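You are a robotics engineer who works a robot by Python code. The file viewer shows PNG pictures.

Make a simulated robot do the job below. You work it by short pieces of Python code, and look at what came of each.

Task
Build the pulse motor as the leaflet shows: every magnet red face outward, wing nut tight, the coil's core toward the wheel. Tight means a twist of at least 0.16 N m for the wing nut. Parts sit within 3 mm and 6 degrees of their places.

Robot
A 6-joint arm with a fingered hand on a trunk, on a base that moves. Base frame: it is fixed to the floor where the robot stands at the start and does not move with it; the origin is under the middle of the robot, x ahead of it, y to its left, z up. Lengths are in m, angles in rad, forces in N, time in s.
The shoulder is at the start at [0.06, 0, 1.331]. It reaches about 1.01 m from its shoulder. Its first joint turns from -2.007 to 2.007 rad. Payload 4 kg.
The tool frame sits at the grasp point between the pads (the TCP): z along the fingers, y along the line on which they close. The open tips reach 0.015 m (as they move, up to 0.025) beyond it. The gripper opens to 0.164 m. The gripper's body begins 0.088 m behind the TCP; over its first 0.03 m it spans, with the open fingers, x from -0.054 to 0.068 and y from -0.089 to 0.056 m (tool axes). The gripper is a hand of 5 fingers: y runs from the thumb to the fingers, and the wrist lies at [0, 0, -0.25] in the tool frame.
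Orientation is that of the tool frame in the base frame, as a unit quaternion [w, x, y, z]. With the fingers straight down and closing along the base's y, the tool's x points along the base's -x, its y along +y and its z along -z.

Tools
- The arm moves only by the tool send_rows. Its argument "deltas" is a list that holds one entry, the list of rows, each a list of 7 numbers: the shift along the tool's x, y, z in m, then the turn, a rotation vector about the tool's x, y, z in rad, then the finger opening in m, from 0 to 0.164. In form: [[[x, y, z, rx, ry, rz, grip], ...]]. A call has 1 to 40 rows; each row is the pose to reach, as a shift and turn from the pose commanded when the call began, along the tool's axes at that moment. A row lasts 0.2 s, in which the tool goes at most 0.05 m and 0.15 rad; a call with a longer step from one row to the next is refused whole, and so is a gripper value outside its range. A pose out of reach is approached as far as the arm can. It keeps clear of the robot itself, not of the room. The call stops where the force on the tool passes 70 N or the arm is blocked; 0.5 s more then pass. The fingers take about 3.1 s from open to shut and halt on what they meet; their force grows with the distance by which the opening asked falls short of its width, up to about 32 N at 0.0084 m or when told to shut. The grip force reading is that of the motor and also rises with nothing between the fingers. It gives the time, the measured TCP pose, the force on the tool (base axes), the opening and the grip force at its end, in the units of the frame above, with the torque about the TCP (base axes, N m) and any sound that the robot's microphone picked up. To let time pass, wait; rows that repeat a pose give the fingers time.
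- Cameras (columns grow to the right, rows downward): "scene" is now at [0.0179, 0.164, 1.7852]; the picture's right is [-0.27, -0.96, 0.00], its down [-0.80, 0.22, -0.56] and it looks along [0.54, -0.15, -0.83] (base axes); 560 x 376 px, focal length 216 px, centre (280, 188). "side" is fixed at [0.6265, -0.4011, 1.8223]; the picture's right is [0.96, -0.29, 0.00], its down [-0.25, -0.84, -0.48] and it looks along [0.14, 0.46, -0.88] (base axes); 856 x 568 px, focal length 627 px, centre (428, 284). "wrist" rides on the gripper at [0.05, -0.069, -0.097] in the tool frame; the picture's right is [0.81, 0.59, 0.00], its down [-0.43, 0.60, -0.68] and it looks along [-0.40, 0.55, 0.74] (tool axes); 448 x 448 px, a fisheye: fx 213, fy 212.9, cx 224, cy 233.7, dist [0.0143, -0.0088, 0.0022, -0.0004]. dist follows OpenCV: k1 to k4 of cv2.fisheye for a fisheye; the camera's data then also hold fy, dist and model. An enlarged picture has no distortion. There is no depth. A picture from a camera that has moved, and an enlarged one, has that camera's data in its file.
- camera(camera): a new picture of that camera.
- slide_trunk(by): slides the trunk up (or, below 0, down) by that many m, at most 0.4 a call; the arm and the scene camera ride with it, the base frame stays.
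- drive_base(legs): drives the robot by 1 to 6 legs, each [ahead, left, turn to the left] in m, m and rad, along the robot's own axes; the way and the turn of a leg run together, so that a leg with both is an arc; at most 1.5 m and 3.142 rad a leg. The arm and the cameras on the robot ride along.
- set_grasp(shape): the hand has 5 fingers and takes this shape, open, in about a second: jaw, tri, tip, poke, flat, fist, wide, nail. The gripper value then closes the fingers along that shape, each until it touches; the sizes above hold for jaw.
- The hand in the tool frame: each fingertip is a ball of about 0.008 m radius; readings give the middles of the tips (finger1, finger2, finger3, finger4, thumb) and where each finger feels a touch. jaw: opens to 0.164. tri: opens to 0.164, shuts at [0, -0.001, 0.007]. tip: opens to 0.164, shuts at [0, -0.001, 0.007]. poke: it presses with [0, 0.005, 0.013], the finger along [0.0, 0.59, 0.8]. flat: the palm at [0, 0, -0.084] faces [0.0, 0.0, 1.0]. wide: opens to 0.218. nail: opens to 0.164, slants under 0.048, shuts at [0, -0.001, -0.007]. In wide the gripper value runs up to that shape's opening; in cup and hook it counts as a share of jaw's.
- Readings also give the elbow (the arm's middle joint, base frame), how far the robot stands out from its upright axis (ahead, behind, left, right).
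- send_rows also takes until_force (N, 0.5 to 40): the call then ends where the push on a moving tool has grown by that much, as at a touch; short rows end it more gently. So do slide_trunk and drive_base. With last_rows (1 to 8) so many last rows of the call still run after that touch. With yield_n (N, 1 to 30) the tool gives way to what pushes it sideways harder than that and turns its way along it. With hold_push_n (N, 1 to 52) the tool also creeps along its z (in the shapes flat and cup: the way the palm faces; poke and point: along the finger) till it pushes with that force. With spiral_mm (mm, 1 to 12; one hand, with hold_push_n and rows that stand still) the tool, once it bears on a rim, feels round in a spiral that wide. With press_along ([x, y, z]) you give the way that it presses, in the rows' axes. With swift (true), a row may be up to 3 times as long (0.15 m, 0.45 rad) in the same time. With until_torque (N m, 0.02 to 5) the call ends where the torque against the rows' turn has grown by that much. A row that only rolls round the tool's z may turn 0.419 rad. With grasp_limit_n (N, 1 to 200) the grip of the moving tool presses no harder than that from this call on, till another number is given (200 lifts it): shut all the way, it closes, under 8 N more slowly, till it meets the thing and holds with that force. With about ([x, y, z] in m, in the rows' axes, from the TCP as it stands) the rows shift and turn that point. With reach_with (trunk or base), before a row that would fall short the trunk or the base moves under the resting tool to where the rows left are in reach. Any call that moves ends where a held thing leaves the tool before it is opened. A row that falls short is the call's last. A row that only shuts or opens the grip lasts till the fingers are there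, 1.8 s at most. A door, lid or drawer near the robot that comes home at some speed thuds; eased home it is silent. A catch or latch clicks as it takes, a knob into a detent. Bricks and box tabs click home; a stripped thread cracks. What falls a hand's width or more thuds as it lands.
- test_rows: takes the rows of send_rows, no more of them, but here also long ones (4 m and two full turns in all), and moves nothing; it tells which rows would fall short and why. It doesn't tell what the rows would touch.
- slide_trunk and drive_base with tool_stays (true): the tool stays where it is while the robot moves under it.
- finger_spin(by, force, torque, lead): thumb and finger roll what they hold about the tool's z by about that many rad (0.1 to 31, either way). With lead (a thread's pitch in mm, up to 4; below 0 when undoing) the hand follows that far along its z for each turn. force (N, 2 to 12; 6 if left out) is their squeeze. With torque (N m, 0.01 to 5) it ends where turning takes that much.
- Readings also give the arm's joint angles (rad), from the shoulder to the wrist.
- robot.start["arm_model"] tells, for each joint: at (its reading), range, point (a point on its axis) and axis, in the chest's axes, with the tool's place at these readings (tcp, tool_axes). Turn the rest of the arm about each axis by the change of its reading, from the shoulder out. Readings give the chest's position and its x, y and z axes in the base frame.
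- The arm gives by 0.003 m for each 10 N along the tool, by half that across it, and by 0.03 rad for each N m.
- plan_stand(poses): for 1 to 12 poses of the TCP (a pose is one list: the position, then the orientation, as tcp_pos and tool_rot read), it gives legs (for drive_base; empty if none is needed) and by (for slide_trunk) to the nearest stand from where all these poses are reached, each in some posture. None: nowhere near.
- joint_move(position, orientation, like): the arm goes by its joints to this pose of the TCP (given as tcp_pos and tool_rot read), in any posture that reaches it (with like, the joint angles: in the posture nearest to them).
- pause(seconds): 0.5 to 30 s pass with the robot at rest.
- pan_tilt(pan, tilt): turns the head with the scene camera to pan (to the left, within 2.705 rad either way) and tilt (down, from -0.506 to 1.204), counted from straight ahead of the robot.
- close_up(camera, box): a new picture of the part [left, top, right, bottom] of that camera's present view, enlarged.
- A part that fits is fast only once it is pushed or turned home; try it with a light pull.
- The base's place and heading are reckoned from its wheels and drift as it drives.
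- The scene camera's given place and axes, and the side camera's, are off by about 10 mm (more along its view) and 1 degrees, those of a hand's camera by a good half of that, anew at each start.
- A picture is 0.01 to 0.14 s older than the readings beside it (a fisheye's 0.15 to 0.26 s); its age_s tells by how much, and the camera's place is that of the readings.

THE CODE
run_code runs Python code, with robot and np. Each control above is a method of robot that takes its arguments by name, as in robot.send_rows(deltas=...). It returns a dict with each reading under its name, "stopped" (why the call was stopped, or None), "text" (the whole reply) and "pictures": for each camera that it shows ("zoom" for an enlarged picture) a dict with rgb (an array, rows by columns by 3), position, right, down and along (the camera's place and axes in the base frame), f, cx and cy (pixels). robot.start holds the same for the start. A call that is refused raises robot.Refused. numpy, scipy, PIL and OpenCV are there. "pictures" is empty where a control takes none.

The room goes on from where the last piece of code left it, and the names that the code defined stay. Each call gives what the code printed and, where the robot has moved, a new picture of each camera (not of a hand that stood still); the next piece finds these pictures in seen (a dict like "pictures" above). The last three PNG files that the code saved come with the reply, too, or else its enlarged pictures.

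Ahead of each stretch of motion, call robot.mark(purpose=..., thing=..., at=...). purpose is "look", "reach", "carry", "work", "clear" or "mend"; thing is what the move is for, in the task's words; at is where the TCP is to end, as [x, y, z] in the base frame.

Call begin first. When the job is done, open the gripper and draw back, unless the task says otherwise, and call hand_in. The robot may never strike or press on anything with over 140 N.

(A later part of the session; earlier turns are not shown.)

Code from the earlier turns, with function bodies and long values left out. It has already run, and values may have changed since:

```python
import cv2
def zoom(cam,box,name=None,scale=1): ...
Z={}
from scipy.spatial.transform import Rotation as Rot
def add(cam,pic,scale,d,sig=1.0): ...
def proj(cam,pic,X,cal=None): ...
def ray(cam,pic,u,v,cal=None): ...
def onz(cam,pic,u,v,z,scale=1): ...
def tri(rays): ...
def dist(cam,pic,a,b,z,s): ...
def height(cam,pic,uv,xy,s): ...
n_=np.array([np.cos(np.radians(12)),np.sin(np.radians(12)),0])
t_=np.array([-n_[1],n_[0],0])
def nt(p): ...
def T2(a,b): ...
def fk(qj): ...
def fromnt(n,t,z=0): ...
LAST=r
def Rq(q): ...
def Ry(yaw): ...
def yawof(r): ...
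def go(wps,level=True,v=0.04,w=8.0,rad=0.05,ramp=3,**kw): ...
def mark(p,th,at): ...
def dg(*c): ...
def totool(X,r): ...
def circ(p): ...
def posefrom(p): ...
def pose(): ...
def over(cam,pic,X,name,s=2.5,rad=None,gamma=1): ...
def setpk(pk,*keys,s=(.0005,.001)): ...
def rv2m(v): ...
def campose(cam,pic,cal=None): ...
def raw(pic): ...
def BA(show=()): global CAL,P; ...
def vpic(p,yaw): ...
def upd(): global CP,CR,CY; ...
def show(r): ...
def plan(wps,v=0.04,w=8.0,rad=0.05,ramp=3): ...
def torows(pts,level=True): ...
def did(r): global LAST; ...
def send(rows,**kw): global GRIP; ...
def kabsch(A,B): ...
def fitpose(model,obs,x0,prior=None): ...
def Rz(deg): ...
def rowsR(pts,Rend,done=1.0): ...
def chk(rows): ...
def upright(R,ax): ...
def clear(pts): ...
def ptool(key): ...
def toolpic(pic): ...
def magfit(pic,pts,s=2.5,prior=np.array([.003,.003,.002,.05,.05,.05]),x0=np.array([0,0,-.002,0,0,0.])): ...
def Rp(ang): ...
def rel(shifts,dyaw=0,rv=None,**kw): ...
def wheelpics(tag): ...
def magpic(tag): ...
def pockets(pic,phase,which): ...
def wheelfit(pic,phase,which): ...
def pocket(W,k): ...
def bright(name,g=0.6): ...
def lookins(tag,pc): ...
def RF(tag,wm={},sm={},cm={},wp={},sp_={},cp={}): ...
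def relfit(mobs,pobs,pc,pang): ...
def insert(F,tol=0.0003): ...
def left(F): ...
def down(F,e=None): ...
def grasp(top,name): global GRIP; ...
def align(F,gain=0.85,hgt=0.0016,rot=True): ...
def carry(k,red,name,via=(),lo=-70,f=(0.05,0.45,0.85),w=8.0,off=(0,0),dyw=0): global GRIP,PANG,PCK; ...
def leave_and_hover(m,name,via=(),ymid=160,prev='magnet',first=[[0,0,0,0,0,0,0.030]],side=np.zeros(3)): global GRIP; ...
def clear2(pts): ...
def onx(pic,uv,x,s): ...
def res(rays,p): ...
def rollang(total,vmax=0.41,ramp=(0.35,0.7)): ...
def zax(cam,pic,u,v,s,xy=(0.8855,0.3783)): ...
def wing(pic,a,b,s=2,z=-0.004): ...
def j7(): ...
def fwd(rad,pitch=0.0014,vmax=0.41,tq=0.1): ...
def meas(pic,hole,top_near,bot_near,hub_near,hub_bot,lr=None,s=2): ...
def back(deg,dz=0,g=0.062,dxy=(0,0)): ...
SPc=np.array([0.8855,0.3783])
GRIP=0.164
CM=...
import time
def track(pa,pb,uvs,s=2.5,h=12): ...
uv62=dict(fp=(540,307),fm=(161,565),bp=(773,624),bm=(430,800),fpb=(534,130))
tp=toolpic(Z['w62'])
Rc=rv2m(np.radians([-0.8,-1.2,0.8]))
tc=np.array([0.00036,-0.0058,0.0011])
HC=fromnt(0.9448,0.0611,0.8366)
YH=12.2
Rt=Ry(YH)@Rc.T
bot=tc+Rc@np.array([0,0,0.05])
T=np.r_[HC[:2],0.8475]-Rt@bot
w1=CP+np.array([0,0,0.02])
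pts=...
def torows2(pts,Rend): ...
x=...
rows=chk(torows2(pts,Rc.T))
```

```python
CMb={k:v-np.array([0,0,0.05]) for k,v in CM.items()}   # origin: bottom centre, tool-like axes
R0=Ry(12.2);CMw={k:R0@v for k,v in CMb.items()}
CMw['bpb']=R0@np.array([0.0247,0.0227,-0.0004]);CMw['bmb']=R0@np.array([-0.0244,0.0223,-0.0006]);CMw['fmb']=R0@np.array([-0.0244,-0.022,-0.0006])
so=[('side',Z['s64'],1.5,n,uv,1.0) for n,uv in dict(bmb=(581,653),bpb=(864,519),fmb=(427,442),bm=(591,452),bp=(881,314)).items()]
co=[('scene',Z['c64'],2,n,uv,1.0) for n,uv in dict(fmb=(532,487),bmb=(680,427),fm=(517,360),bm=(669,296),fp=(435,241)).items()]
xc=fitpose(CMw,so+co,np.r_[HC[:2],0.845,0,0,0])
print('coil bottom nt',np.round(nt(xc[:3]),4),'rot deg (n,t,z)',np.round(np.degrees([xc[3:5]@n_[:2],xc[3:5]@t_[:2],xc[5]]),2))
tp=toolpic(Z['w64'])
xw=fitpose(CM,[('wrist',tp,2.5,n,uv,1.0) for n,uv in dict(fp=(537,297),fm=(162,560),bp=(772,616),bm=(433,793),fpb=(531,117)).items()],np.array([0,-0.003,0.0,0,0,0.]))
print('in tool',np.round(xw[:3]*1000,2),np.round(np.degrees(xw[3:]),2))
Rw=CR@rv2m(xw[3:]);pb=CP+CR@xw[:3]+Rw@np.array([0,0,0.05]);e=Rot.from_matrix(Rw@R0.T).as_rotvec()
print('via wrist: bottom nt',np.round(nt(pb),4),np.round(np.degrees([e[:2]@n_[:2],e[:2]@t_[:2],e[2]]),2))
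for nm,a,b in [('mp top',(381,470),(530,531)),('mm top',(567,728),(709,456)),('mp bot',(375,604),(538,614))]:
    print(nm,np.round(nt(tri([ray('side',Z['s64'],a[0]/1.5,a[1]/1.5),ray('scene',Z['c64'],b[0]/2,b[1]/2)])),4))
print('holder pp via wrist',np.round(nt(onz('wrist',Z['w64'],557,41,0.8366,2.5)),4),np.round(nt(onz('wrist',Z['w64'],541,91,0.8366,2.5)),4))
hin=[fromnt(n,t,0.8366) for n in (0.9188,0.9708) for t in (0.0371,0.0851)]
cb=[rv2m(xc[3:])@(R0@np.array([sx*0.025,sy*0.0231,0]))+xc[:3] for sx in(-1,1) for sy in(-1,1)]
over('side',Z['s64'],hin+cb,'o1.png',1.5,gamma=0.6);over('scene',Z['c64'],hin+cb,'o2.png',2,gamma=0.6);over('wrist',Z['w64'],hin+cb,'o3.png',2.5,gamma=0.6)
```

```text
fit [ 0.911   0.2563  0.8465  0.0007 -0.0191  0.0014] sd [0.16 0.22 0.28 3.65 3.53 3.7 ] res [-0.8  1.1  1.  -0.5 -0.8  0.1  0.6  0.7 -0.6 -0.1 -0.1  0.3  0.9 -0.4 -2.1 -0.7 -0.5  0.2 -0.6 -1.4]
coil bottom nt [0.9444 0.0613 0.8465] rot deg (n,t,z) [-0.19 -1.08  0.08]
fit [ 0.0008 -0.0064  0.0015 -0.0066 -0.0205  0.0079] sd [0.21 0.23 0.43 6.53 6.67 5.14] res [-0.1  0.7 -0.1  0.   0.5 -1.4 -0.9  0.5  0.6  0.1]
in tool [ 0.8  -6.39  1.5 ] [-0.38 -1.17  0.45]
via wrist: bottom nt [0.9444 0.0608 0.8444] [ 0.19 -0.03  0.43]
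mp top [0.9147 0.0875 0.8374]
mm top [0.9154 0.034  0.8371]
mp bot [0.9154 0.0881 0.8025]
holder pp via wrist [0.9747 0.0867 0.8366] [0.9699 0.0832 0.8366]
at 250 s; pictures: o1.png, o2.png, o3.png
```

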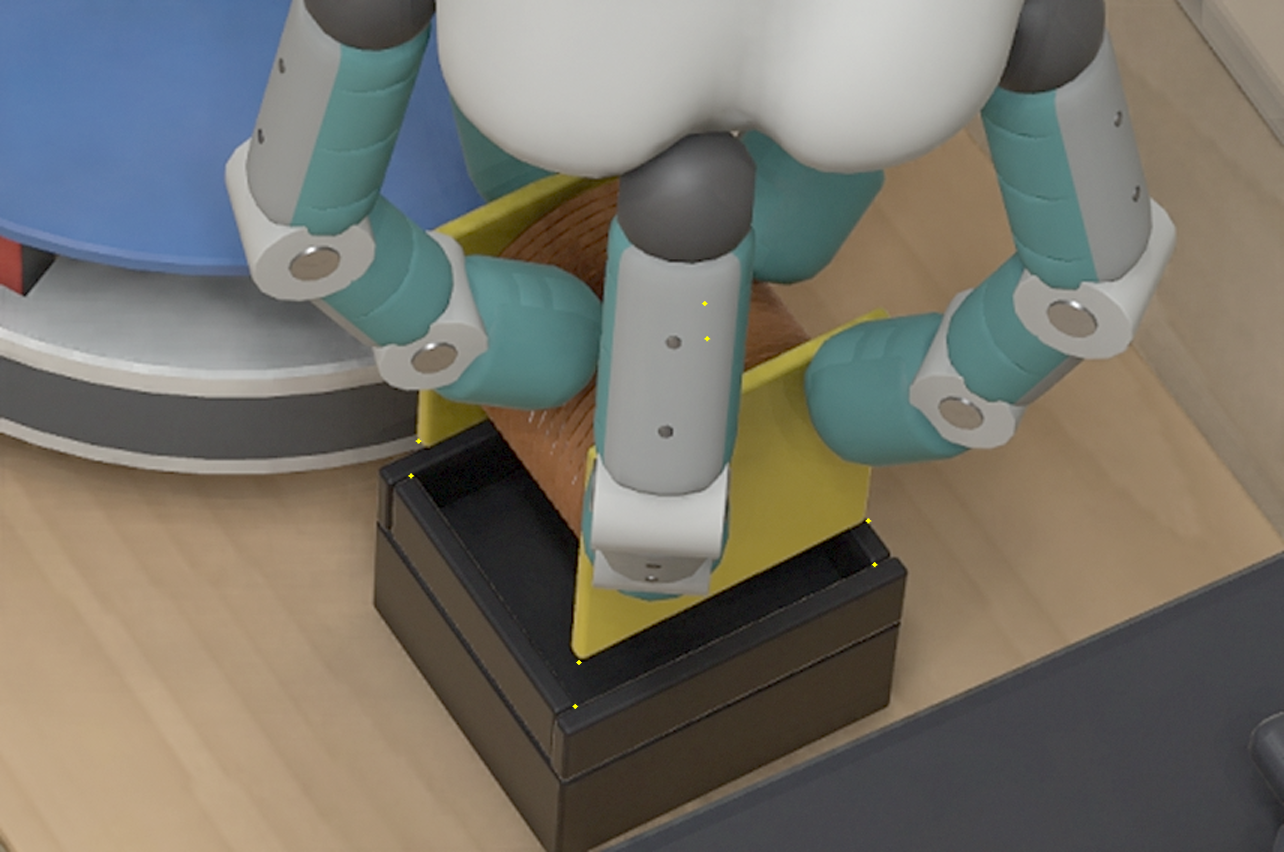

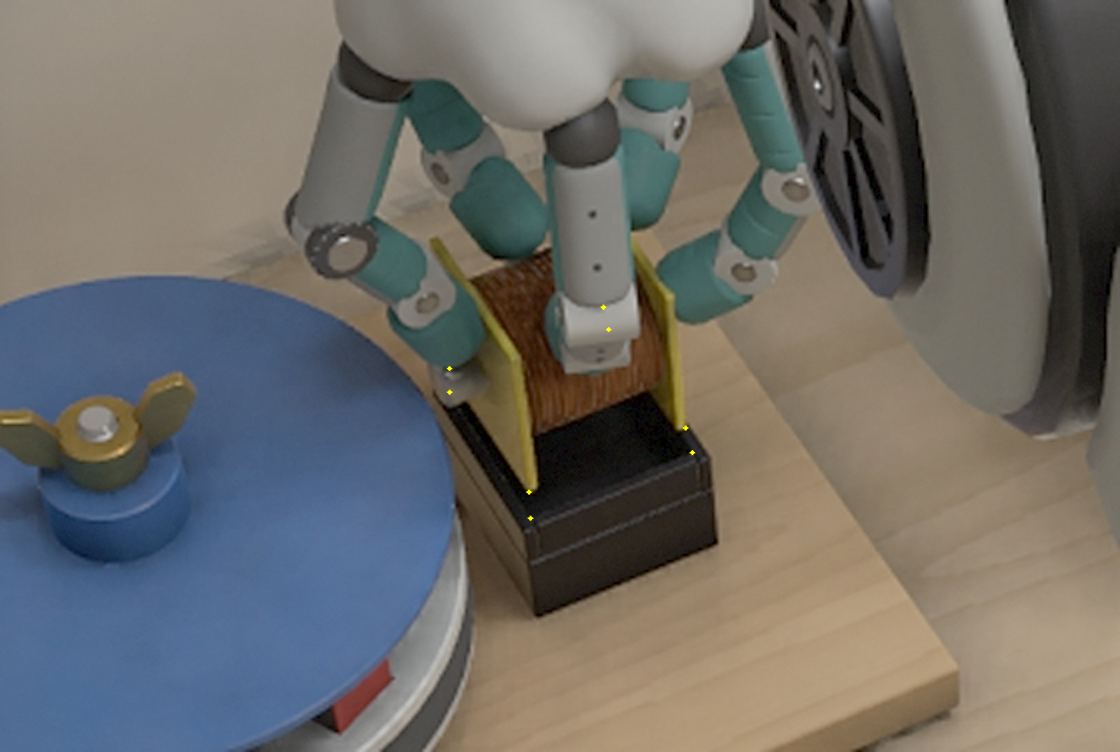

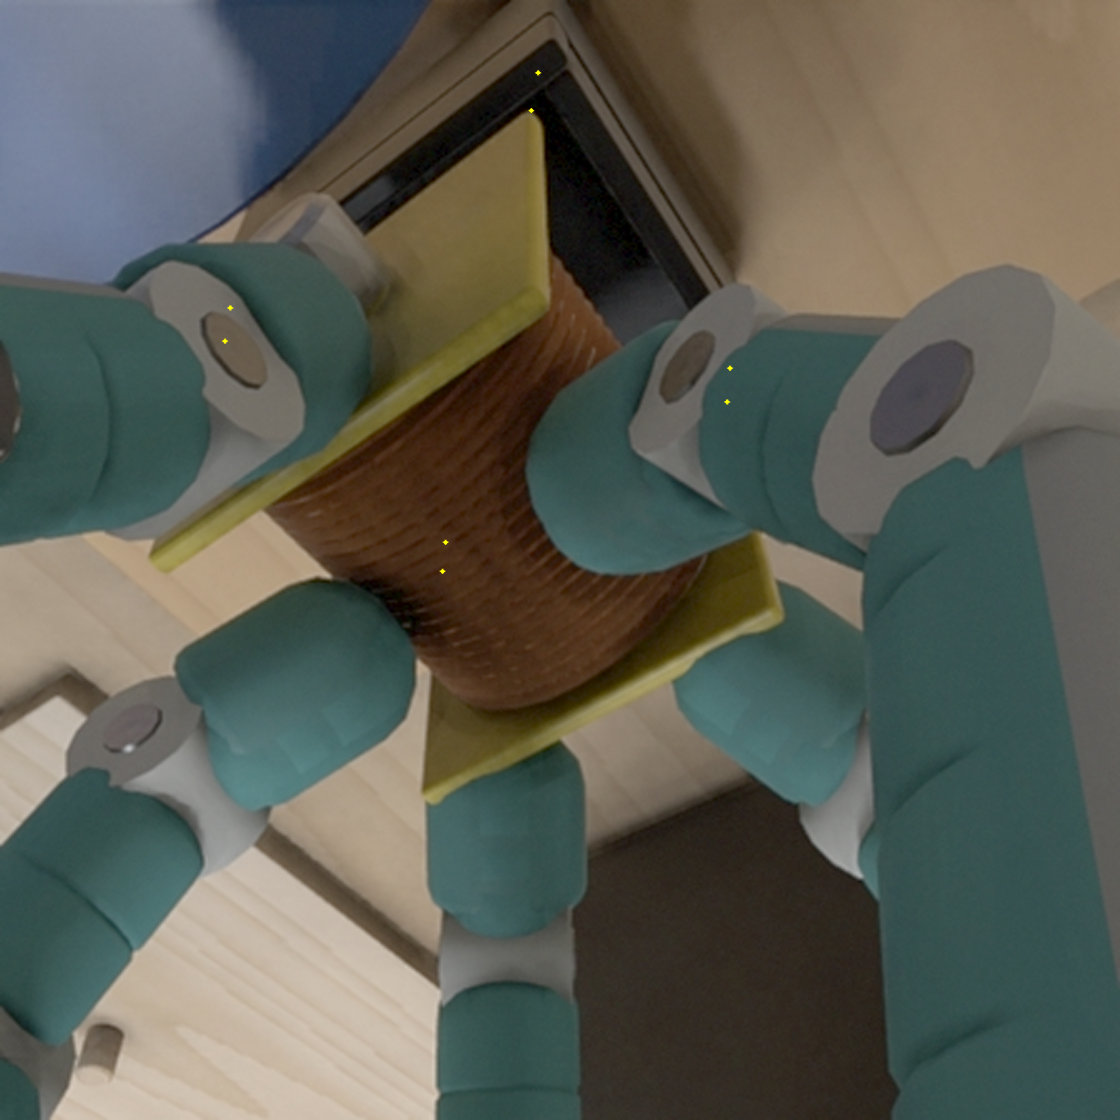

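```python
dxy=0.0003*n_[:2]-0.0003*t_[:2]
mark('carry','coil',CP+np.r_[dxy,-0.0215])
zs=[0.002,0.005,0.0075,0.0095,0.0115,0.0135,0.016,0.018,0.0195,0.021,0.0225,0.024]
rel([[dxy[0],dxy[1],-z] for z in zs],until_force=3.5)
print(LAST['text'][:800])
Z['w65']=zoom('wrist',[140,130,310,300],'w65.png',2.5);bright('w65.png',0.6)
Z['s65']=zoom('side',[432,160,508,226],'s65.png',1.5);bright('s65.png',0.6)
Z['c65']=zoom('scene',[240,132,280,172],'c65.png',2);bright('c65.png',0.6)
```

```text
t 252.2 stop stopped in row 8: the force on the tool changed by as much as was asked; the commanded pose now lies on the row's line, as far along as the tool got tcp [0.9133 0.2502 0.8837] yaw 13.03 tilt [0.0185 0.0133] F [0.2, -1.3, -5.0] T [-0.12, 0.01, -0.03] w 0.0515 gf 14.7
   fingertips: [[0.0192, -0.0082, 0.0019], [0.0165, 0.022, 0.0037], [-0.017, 0.0216, 0.0041], [-0.0171, -0.0073, 0.0005], [-0.0004, -0.0349, 0.0058]] | touch: [[0.0146, -0.0121, 0.0098], [0.0168, 0.0173, 0.0045], [-0.0176, 0.0157, 0.0044], [-0.0118, -0.0122, 0.0085], [0.0002, -0.0299, 0.0063]] | joint angles: [-0.068, 1.203, 0.0, 0.855, 0.014, 1.063, 1.401] | stopped in row 8: the force on the tool changed by as much as was asked; the commanded pose now lies on the row's line, as far along as the tool got
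   moved mm [  1.56   1.03 -12.13]
time: 252.2
tcp_pos: [0.9138, 0.2491, 0.8847]
tool_rot: [-0.005, 0.993, 0.114, 0.01]
ft_force: [0.2, -1.3, -5.0]
ft_torque: [-0.12, 0.01, -0.03]
gripper_width: 0.0515
finger_force: 14.7
shape: jaw
fingertips: [[0.0192, -0.0082, 0.0019], [0.0165, 0.022, 0.0037], [-0.017, 0.0216, 0.0041], [-0.0171, -0.0073, 0.0005], [-0.0004, -0.0349, 0.0058]]
touch: [[0.0146, -0.0121, 0.0098], [0.0168, 0.0173, 0.0045], [-0.0176, 0.0157, 0.0044], [-0.0118, -0.0122, 0.0085], [0.0002, -0.0299, 0.0063]]
joint angles: [-0.068, 1.203, 0.0, 0.855, 0.014, 1.063, 1.401]
elbow: [0.5307, 0.22, 1.2923]
joints allow a turn about the tool's z of: [1.571, -4.363]
trunk travel left (down, up): [-0.729, 0.261]
robot x, y, heading: [0.1294, 0.1948, -0.003]
stands out: [0.847, 0.337, 0.309, 0.309]
chest position: [0.1308, 0.1
at 252 s; pictures: scene, wrist, side, w65.png, s65.png, c65.png
```

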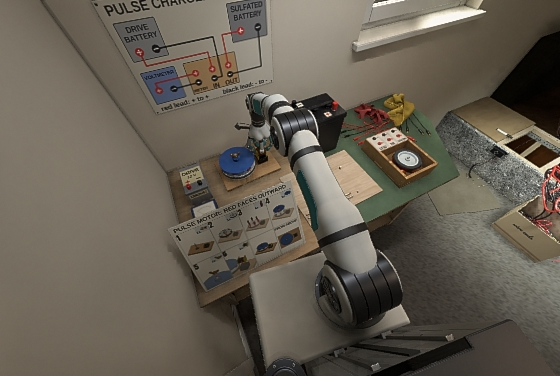

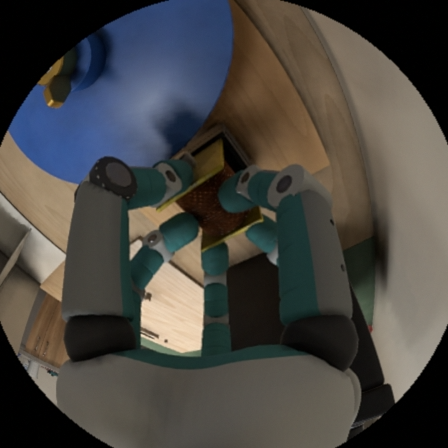

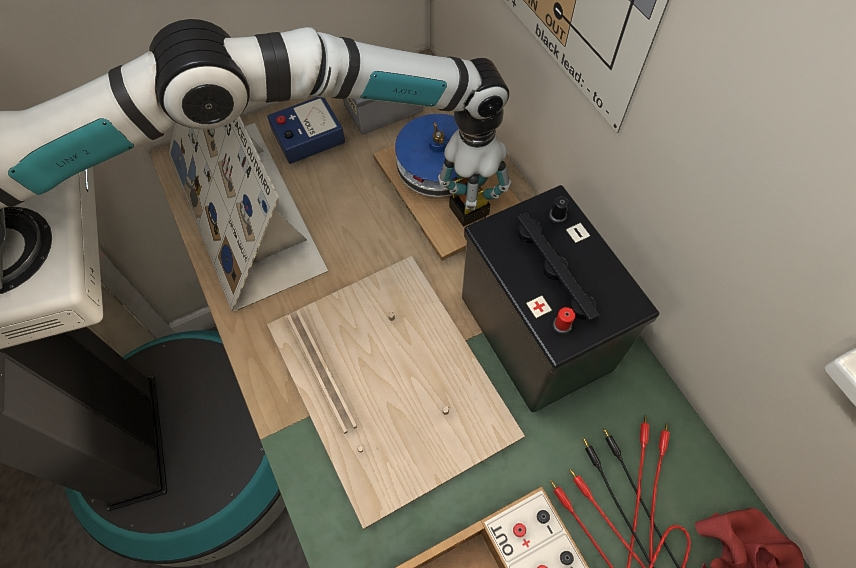

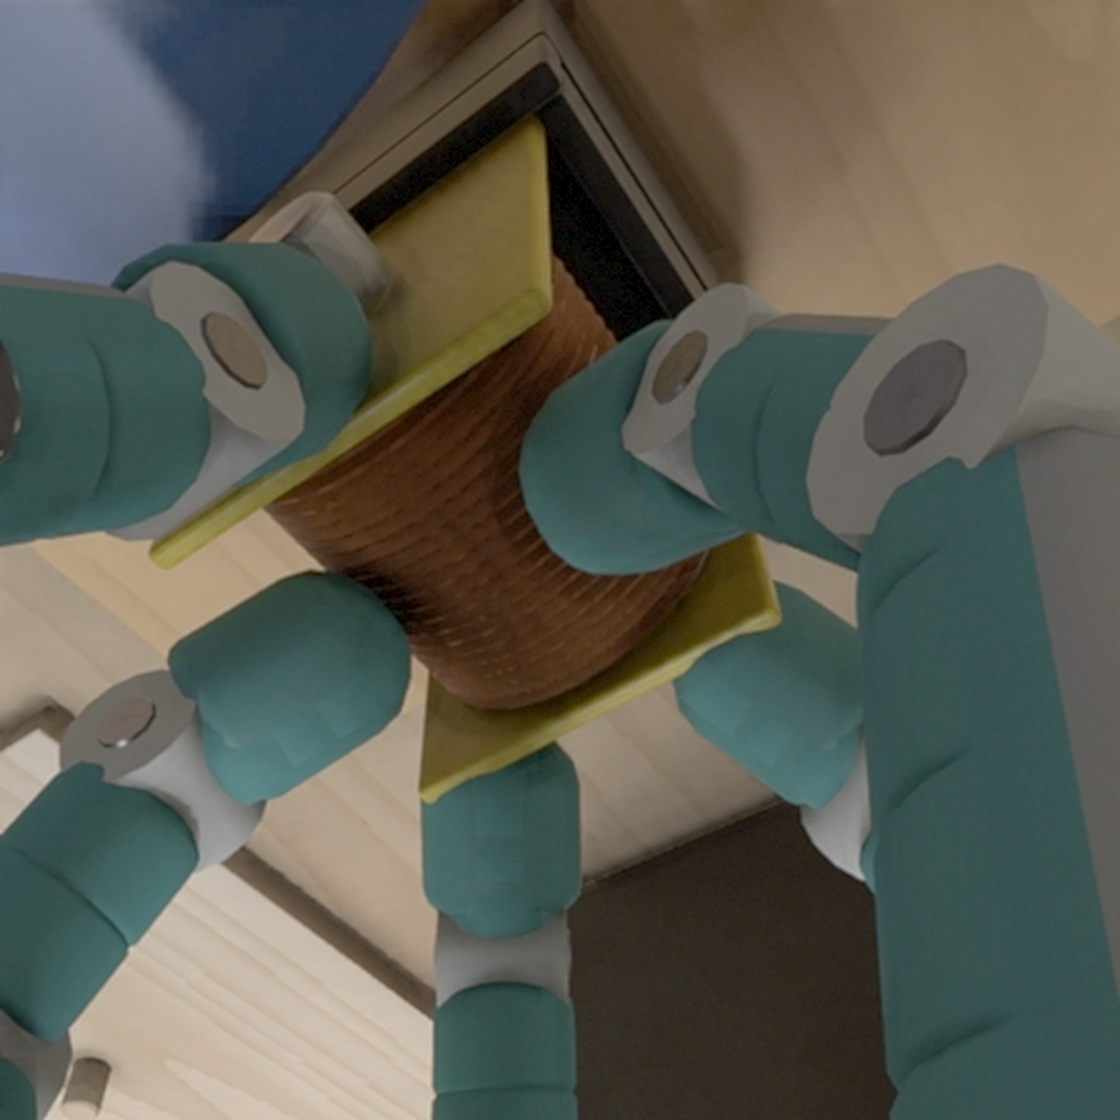

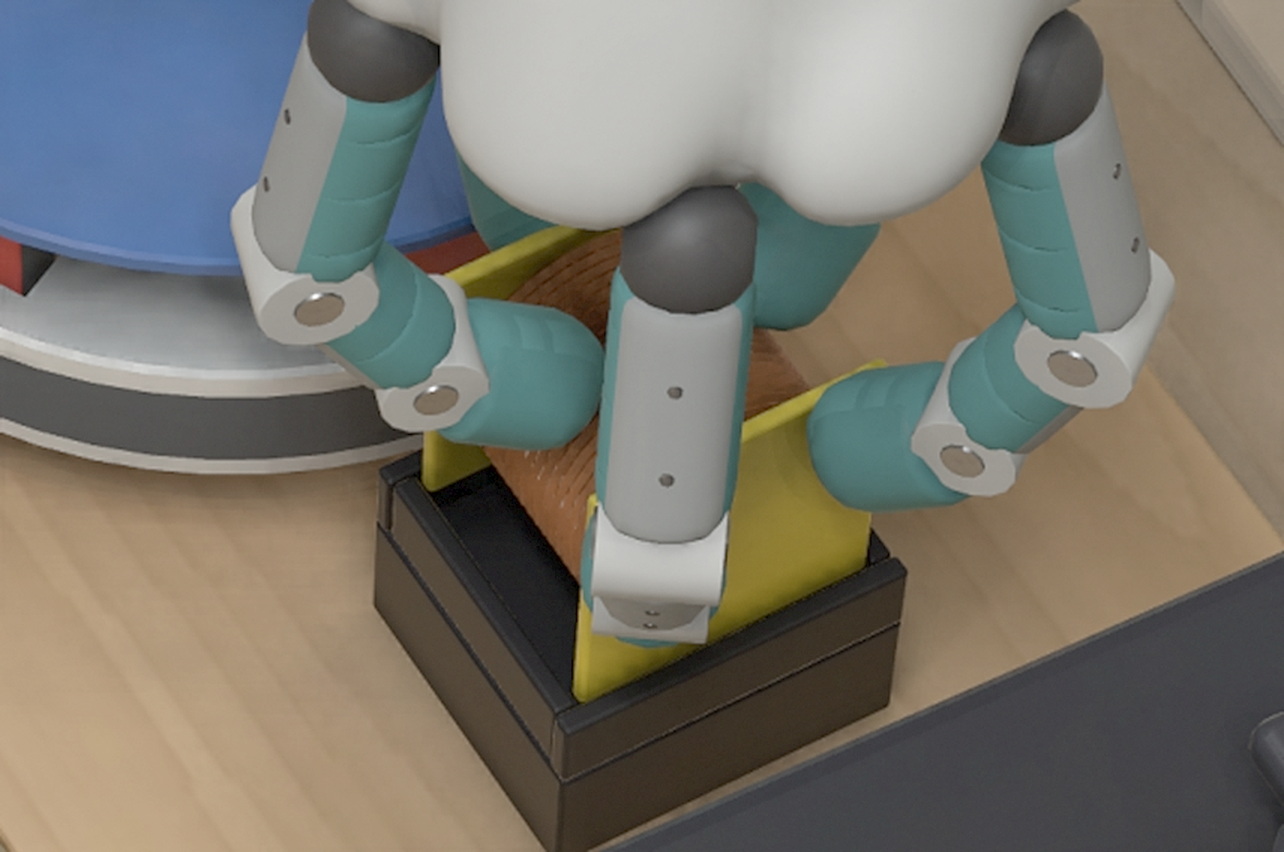

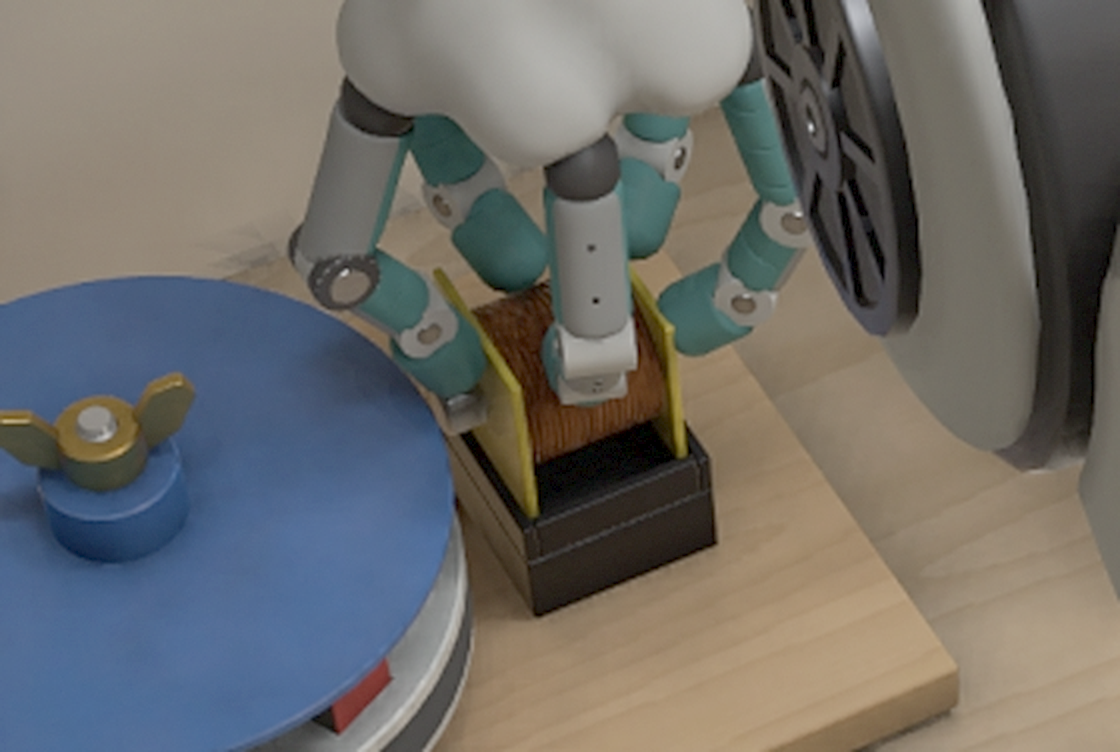

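```python
so=[('side',Z['s65'],1.5,n,uv,1.0) for n,uv in dict(fmb=(430,488),bm=(593,499),bp=(880,364)).items()]
co=[('scene',Z['c65'],2,n,uv,1.0) for n,uv in dict(fmb=(532,513),bmb=(682,455),fm=(517,388),bm=(670,326),fp=(438,272)).items()]
xc2=fitpose(CMw,so+co,np.r_[HC[:2],0.835,0,0,0])
print('coil bottom nt',np.round(nt(xc2[:3]),4),'rot deg (n,t,z)',np.round(np.degrees([xc2[3:5]@n_[:2],xc2[3:5]@t_[:2],xc2[5]]),2))
cb=[rv2m(xc2[3:])@(R0@np.array([sx*0.025,sy*0.0231,0]))+xc2[:3] for sx in(-1,1) for sy in(-1,1)]
print(np.round([nt(p) for p in cb],4))
Z['w65b']=zoom('wrist',[180,120,260,200],'w65b.png',2);bright('w65b.png',0.5)
Z['s65b']=zoom('side',[448,190,492,220],'s65b.png',1.5);bright('s65b.png',0.5)
```

```text
fit [ 0.912   0.2565  0.8342 -0.0029 -0.016  -0.0048] sd [0.23 0.27 0.3  4.54 5.05 4.92] res [-0.2 -0.3  0.3  0.5 -0.1 -0.2  1.1  1.2  0.6 -0.2 -1.1  0.2 -0.6  0.5 -0.1 -1.6]
coil bottom nt [0.9454 0.0612 0.8342] rot deg (n,t,z) [-0.35 -0.86 -0.27]
[[0.9205 0.0844 0.8337]
 [0.9204 0.0382 0.834 ]
 [0.9704 0.0843 0.8345]
 [0.9704 0.0381 0.8348]]
at 252 s; pictures: w65b.png, s65b.png
```

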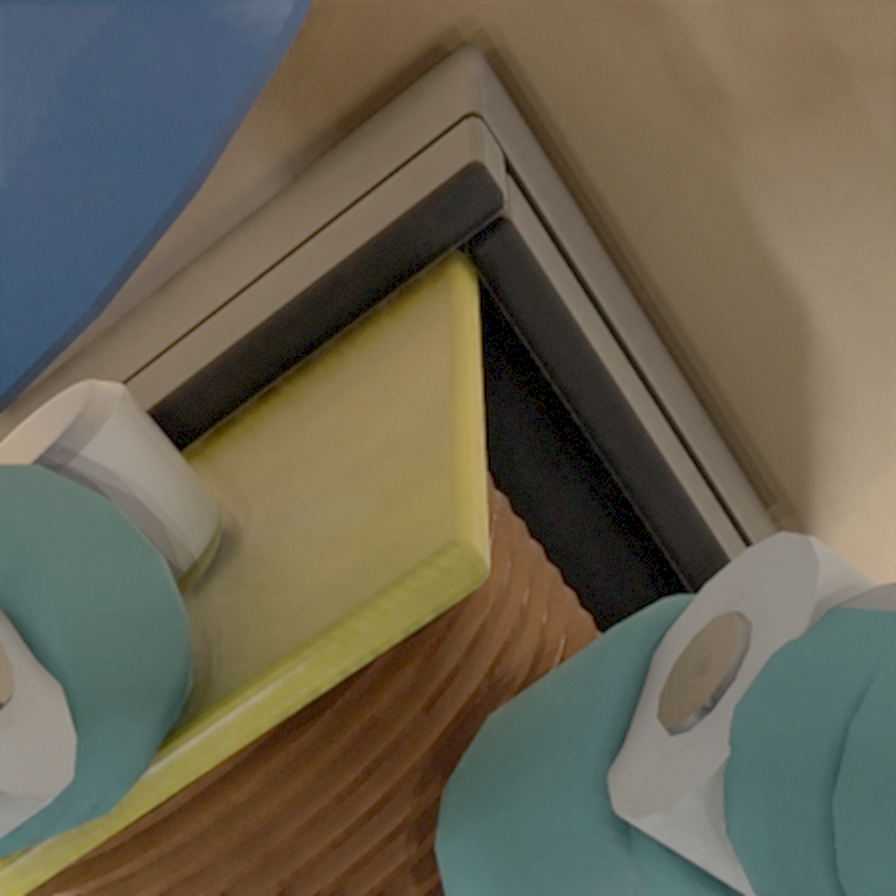

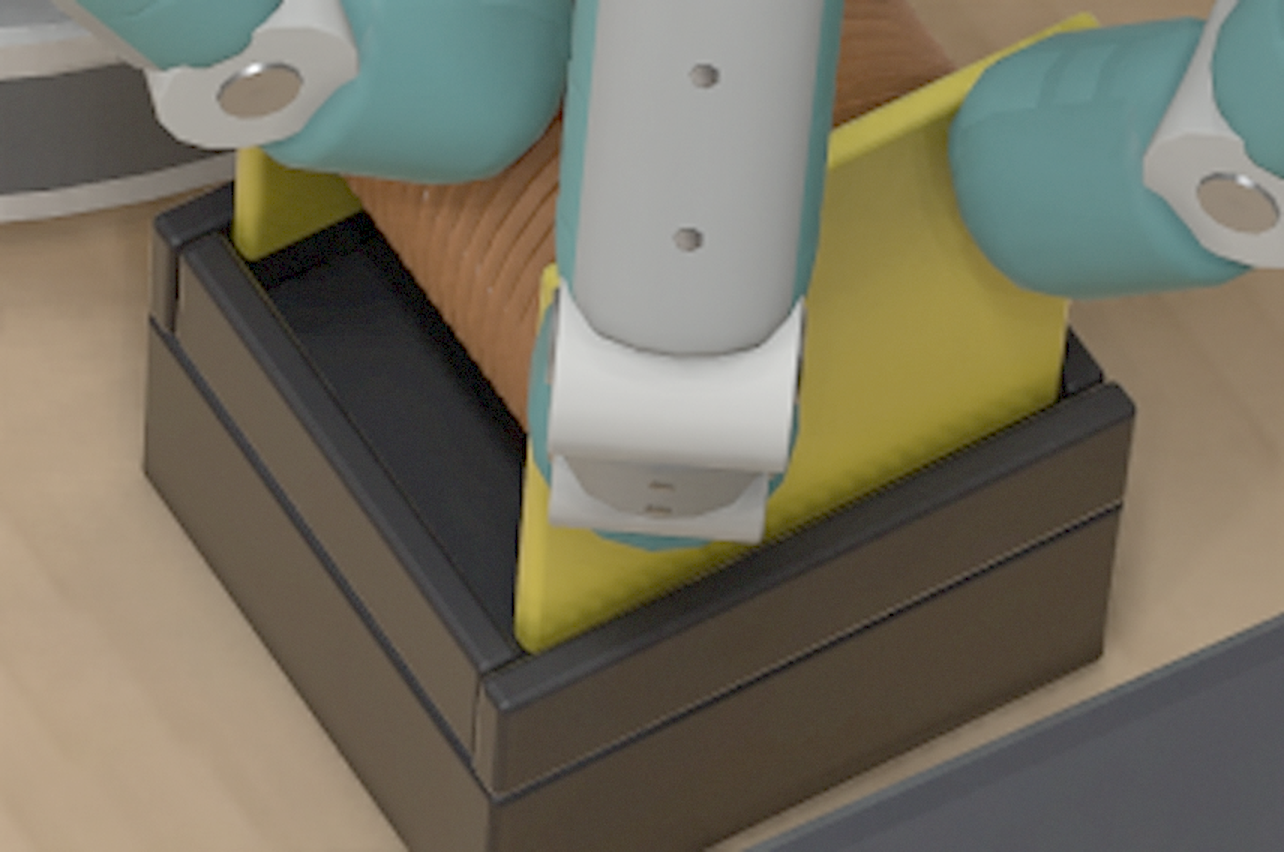

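```python
dxy=-0.0005*n_[:2]-0.0009*t_[:2]
mark('carry','coil',CP+np.r_[dxy,-0.0095])
zs=[0.0005,0.002,0.004,0.006,0.0075,0.009,0.0102,0.0114,0.0125]
rel([[dxy[0],dxy[1],-z] for z in zs],until_force=6)
print(LAST['text'][:800])
Z['w66']=zoom('wrist',[140,130,310,300],'w66.png',2.5);bright('w66.png',0.6)
Z['s66']=zoom('side',[432,160,508,226],'s66.png',1.5);bright('s66.png',0.6)
Z['c66']=zoom('scene',[240,132,280,172],'c66.png',2);bright('c66.png',0.6)
```

```text
t 254.2 stop None tcp [0.9123 0.2503 0.8743] yaw 13.03 tilt [0.0189 0.016 ] F [0.7, 1.5, -2.8] T [0.02, -0.04, -0.08] w 0.0518 gf 14.9
   fingertips: [[0.0192, -0.0082, 0.0019], [0.0165, 0.022, 0.0037], [-0.017, 0.0216, 0.0041], [-0.0171, -0.0073, 0.0005], [-0.0004, -0.0349, 0.0058]] | touch: [[0.0157, -0.012, 0.0097], [0.0159, 0.0173, 0.0039], [-0.0176, 0.0155, 0.0033], [-0.0123, -0.0121, 0.0094], [0.0002, -0.0297, 0.0061]] | joint angles: [-0.066, 1.218, 0.0, 0.852, 0.017, 1.047, 1.396]
   moved mm [-1.06  0.06 -9.42]
time: 254.2
tcp_pos: [0.9125, 0.2474, 0.8746]
tool_rot: [-0.006, 0.993, 0.113, 0.011]
ft_force: [0.7, 1.5, -2.8]
ft_torque: [0.02, -0.04, -0.08]
gripper_width: 0.0518
finger_force: 14.9
shape: jaw
fingertips: [[0.0192, -0.0082, 0.0019], [0.0165, 0.022, 0.0037], [-0.017, 0.0216, 0.0041], [-0.0171, -0.0073, 0.0005], [-0.0004, -0.0349, 0.0058]]
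touch: [[0.0157, -0.012, 0.0097], [0.0159, 0.0173, 0.0039], [-0.0176, 0.0155, 0.0033], [-0.0123, -0.0121, 0.0094], [0.0002, -0.0297, 0.0061]]
joint angles: [-0.066, 1.218, 0.0, 0.852, 0.017, 1.047, 1.396]
elbow: [0.5297, 0.2193, 1.2859]
joints allow a turn about the tool's z of: [1.571, -4.363]
trunk travel left (down, up): [-0.729, 0.261]
robot x, y, heading: [0.1294, 0.1948, -0.003]
stands out: [0.846, 0.337, 0.309, 0.309]
chest position: [0.1307, 0.
at 254 s; pictures: scene, wrist, side, w66.png, s66.png, c66.png
```

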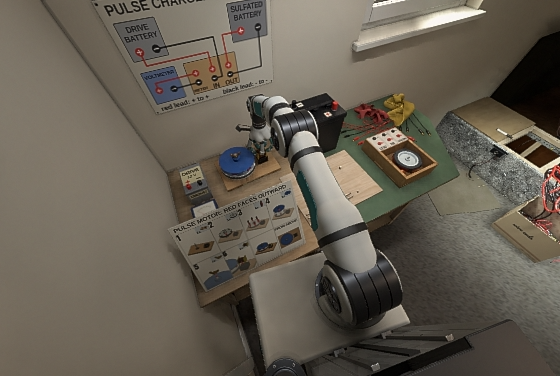

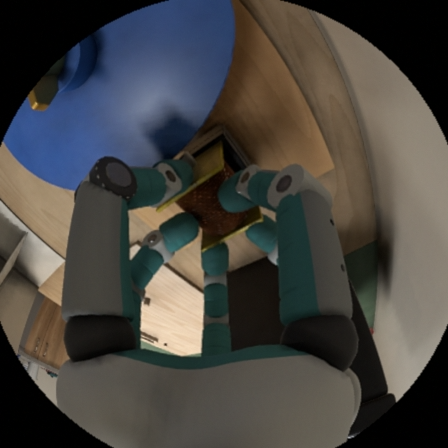

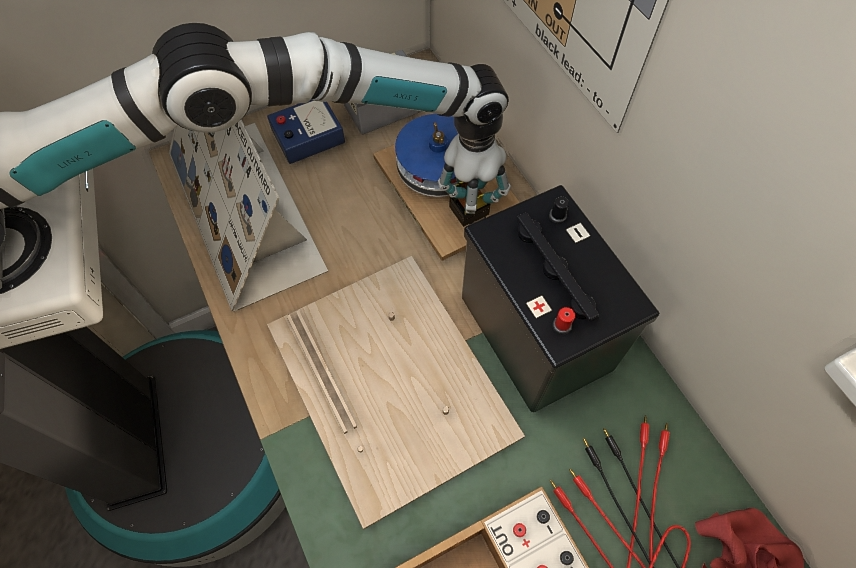

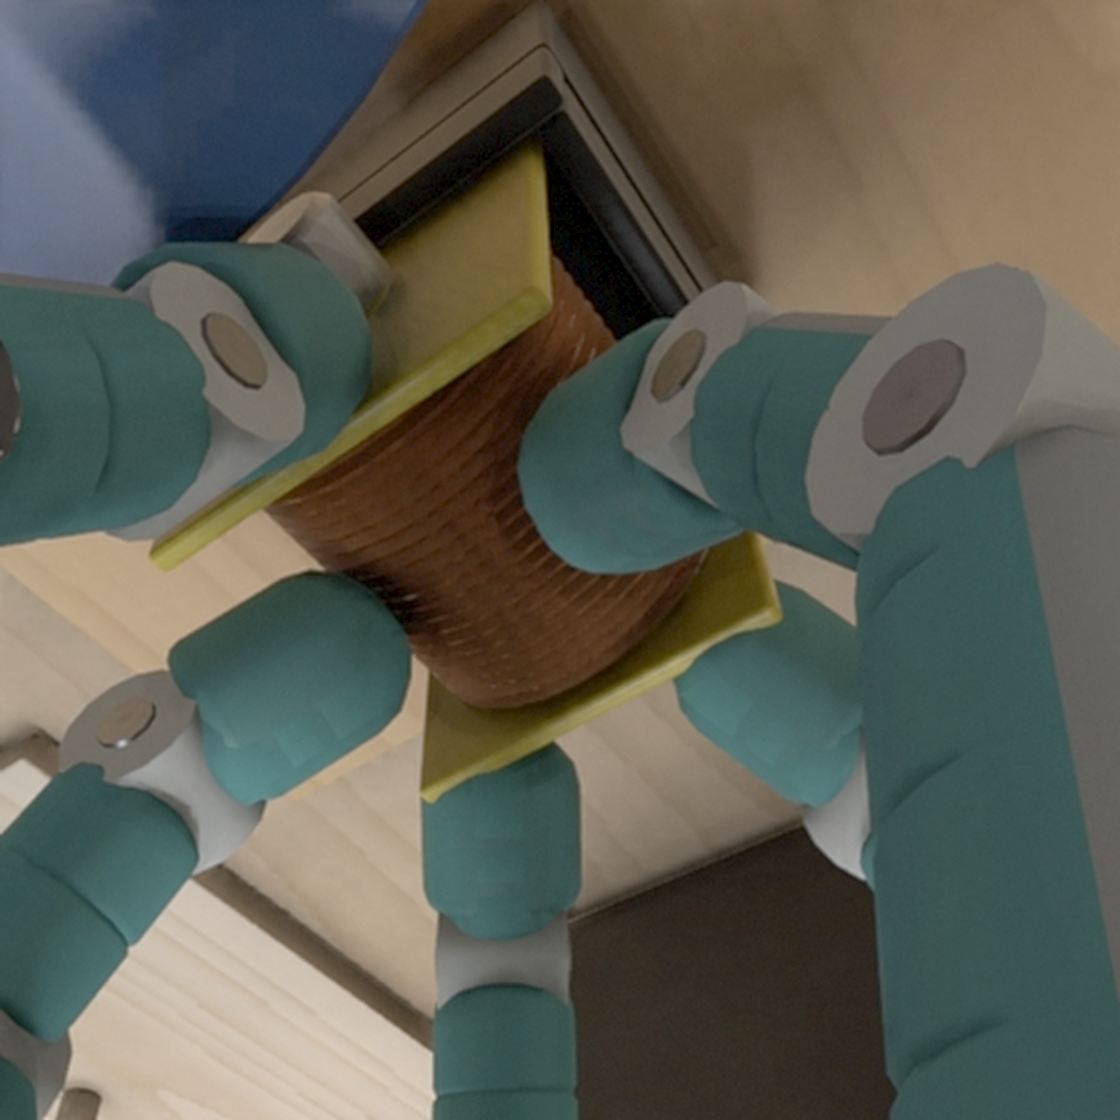

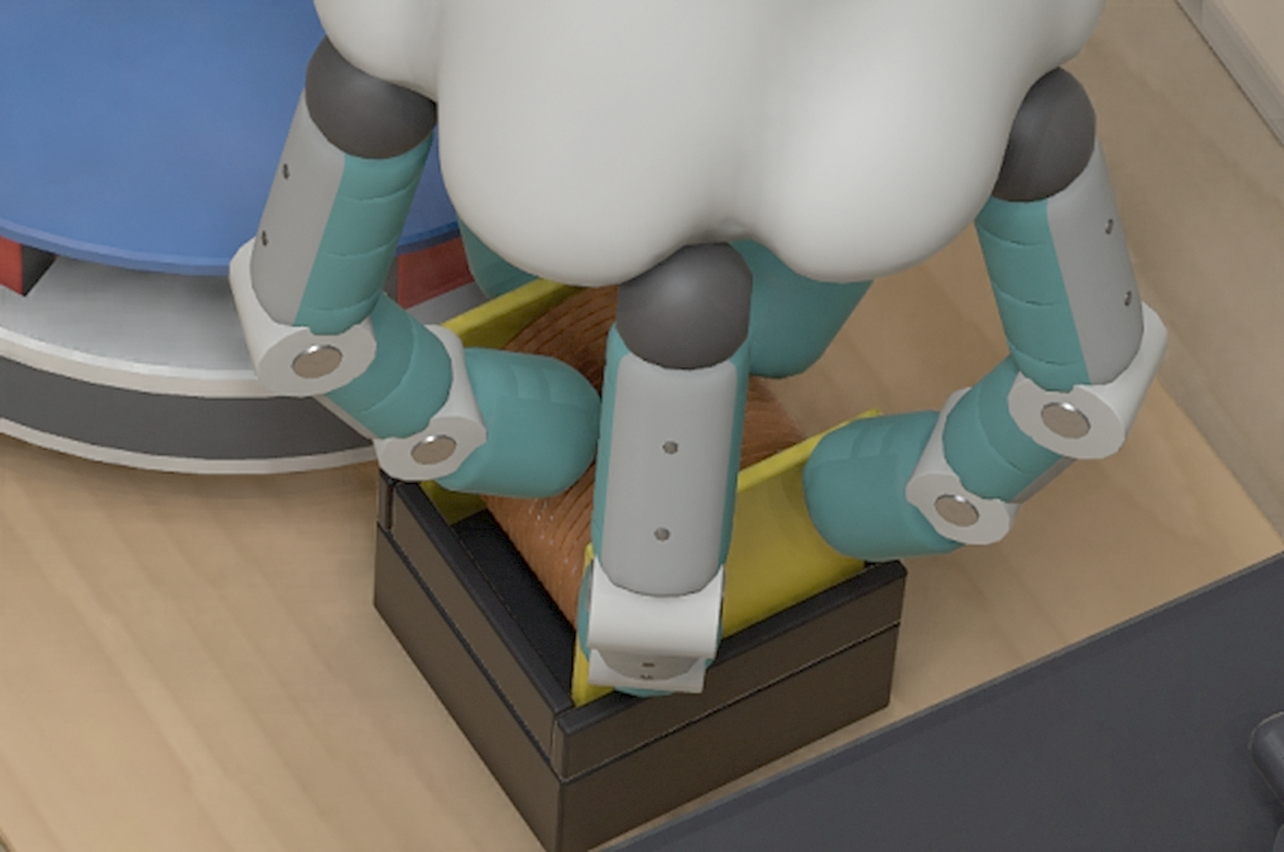

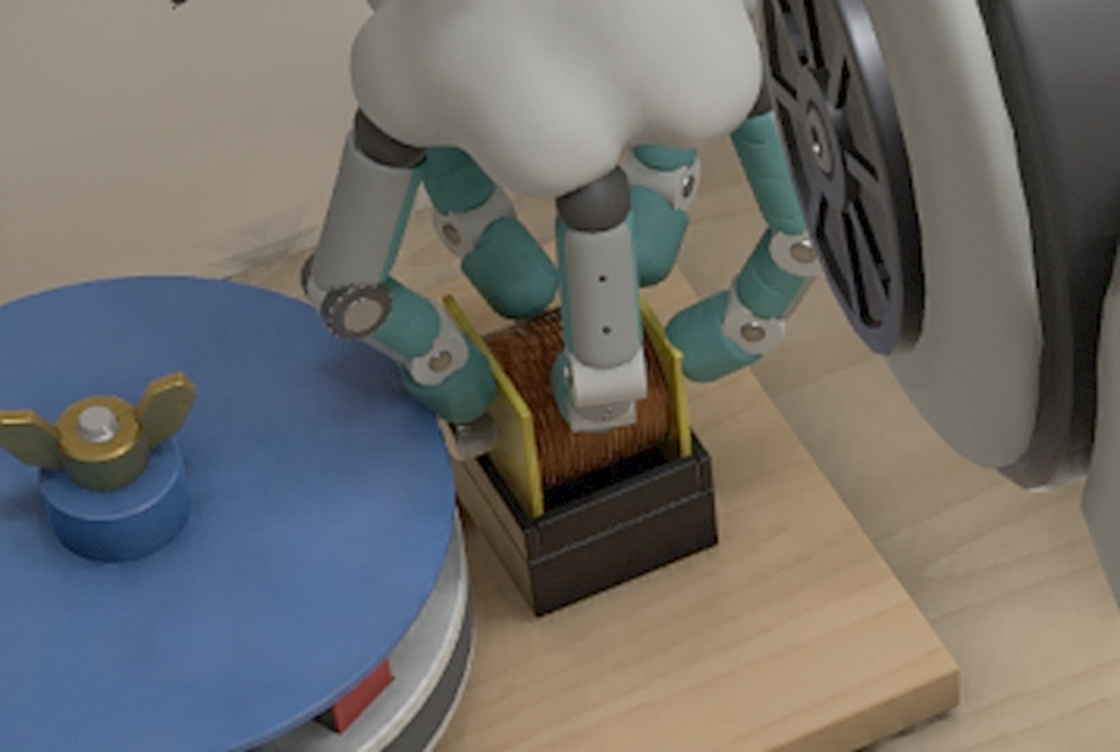

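```python
so=[('side',Z['s66'],1.5,n,uv,1.0) for n,uv in dict(bm=(589,549),bp=(874,412)).items()]
co=[('scene',Z['c66'],2,n,uv,1.0) for n,uv in dict(fm=(527,416),bm=(680,353),fp=(448,299)).items()]
xc3=fitpose(CMw,so+co,np.r_[HC[:2],0.825,0,0,0],prior=np.array([1,1,1,0.015,0.015,0.015]))
print('coil bottom nt',np.round(nt(xc3[:3]),4),'rot deg (n,t,z)',np.round(np.degrees([xc3[3:5]@n_[:2],xc3[3:5]@t_[:2],xc3[5]]),2))
th=CP+CR@np.array([-0.0004,-0.0349,0.0058]);print('thumb',np.round(nt(th),4),np.linalg.norm(th[:2]-SPc))
```

```text
fit [ 0.9109  0.255   0.8243 -0.0054 -0.0079  0.0048] sd [ 0.53  0.67  0.38 10.84  9.06  6.07] res [ 0.7 -0.2 -0.8  0.3 -0.  -0.1 -0.5  0.2  0.4 -0.5 -0.  -0.  -0.  -0.4 -0.5  0.3]
coil bottom nt [0.944  0.0601 0.8243] rot deg (n,t,z) [-0.4  -0.38  0.27]
thumb [0.9435 0.0901 0.8688] 0.09583239964723969
at 254 s; pictures: none, as the robot has not moved
```

```python
mark('work','coil',CP+np.array([0,0,-0.001]))
rel([[0,0,-z] for z in (0.0006,0.0012,0.0018,0.0024,0.0024,0.0024)],until_force=4.5)
print(LAST['text'][:300])
Z['s67']=zoom('side',[432,160,508,226],'s67.png',1.5);bright('s67.png',0.6)
print(np.round(track(Z['s66'],Z['s67'],[(589,549),(874,412),(580,670),(665,490),(1063,418)],s=1.5,h=7),1))
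```

```text
t 255.5 stop stopped in row 4: the force on the tool changed by as much as was asked; the commanded pose now lies on the row's line, as far along as the tool got tcp [0.9123 0.2507 0.8738] yaw 13.03 tilt [0.0192 0.0147] F [0.9, 0.3, -1.4] T [-0.04, -0.08, -0.04] w 0.0518 gf 15.2
   fingertips: [[0.0192, -0.0082, 0.0019], [0.0165, 0.022, 0.0037], [-0.017, 0.0216, 0.0041], [-0.0177, -0.0075, -0.0001], [-0.0004, -0.0349, 0.0058]] | touch: [[0.0154, -0.0117, 0.0095], [0.0168, 0.0173, 0.0041], [-0.0188, 0.0158, 0.004], [-0.0123, -0.012, 0.0087], [-0.0001, -0.0303, 0.006]] | joint angles: [-0.066, 1.22, 0.0, 0.85, 0.016, 1.049, 1.4] | stopped in row 4: the force on the tool changed by as much as was asked; the commanded pose now lies on the row's line, as far along as the tool got
   moved mm [ 0.02  0.37 -0.41]
time: 255.5
tcp_pos: [0.9125, 0.2478, 0.8742]
tool_rot: [-0.005, 0.993, 0.113, 0.011]
ft_force: [0.9, 0.3, -1.4]
ft_torque: [-0.04, -0.08, -0.04]
gripper_width: 0.0518
finger_force: 15.2
shape: jaw
fingertips: [[0.0192, -0.0082, 0.0019], [0.0165, 0.022, 0.0037], [-0.017, 0.0216, 0.0041], [-0.0177, -
[[-1.8 -1.8]
 [ 1.3 -2.2]
 [-0.1 -1.8]
 [-1.4 -0.8]
 [-0.9 -0.9]]
at 255 s; pictures: scene, wrist, side, s67.png
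```

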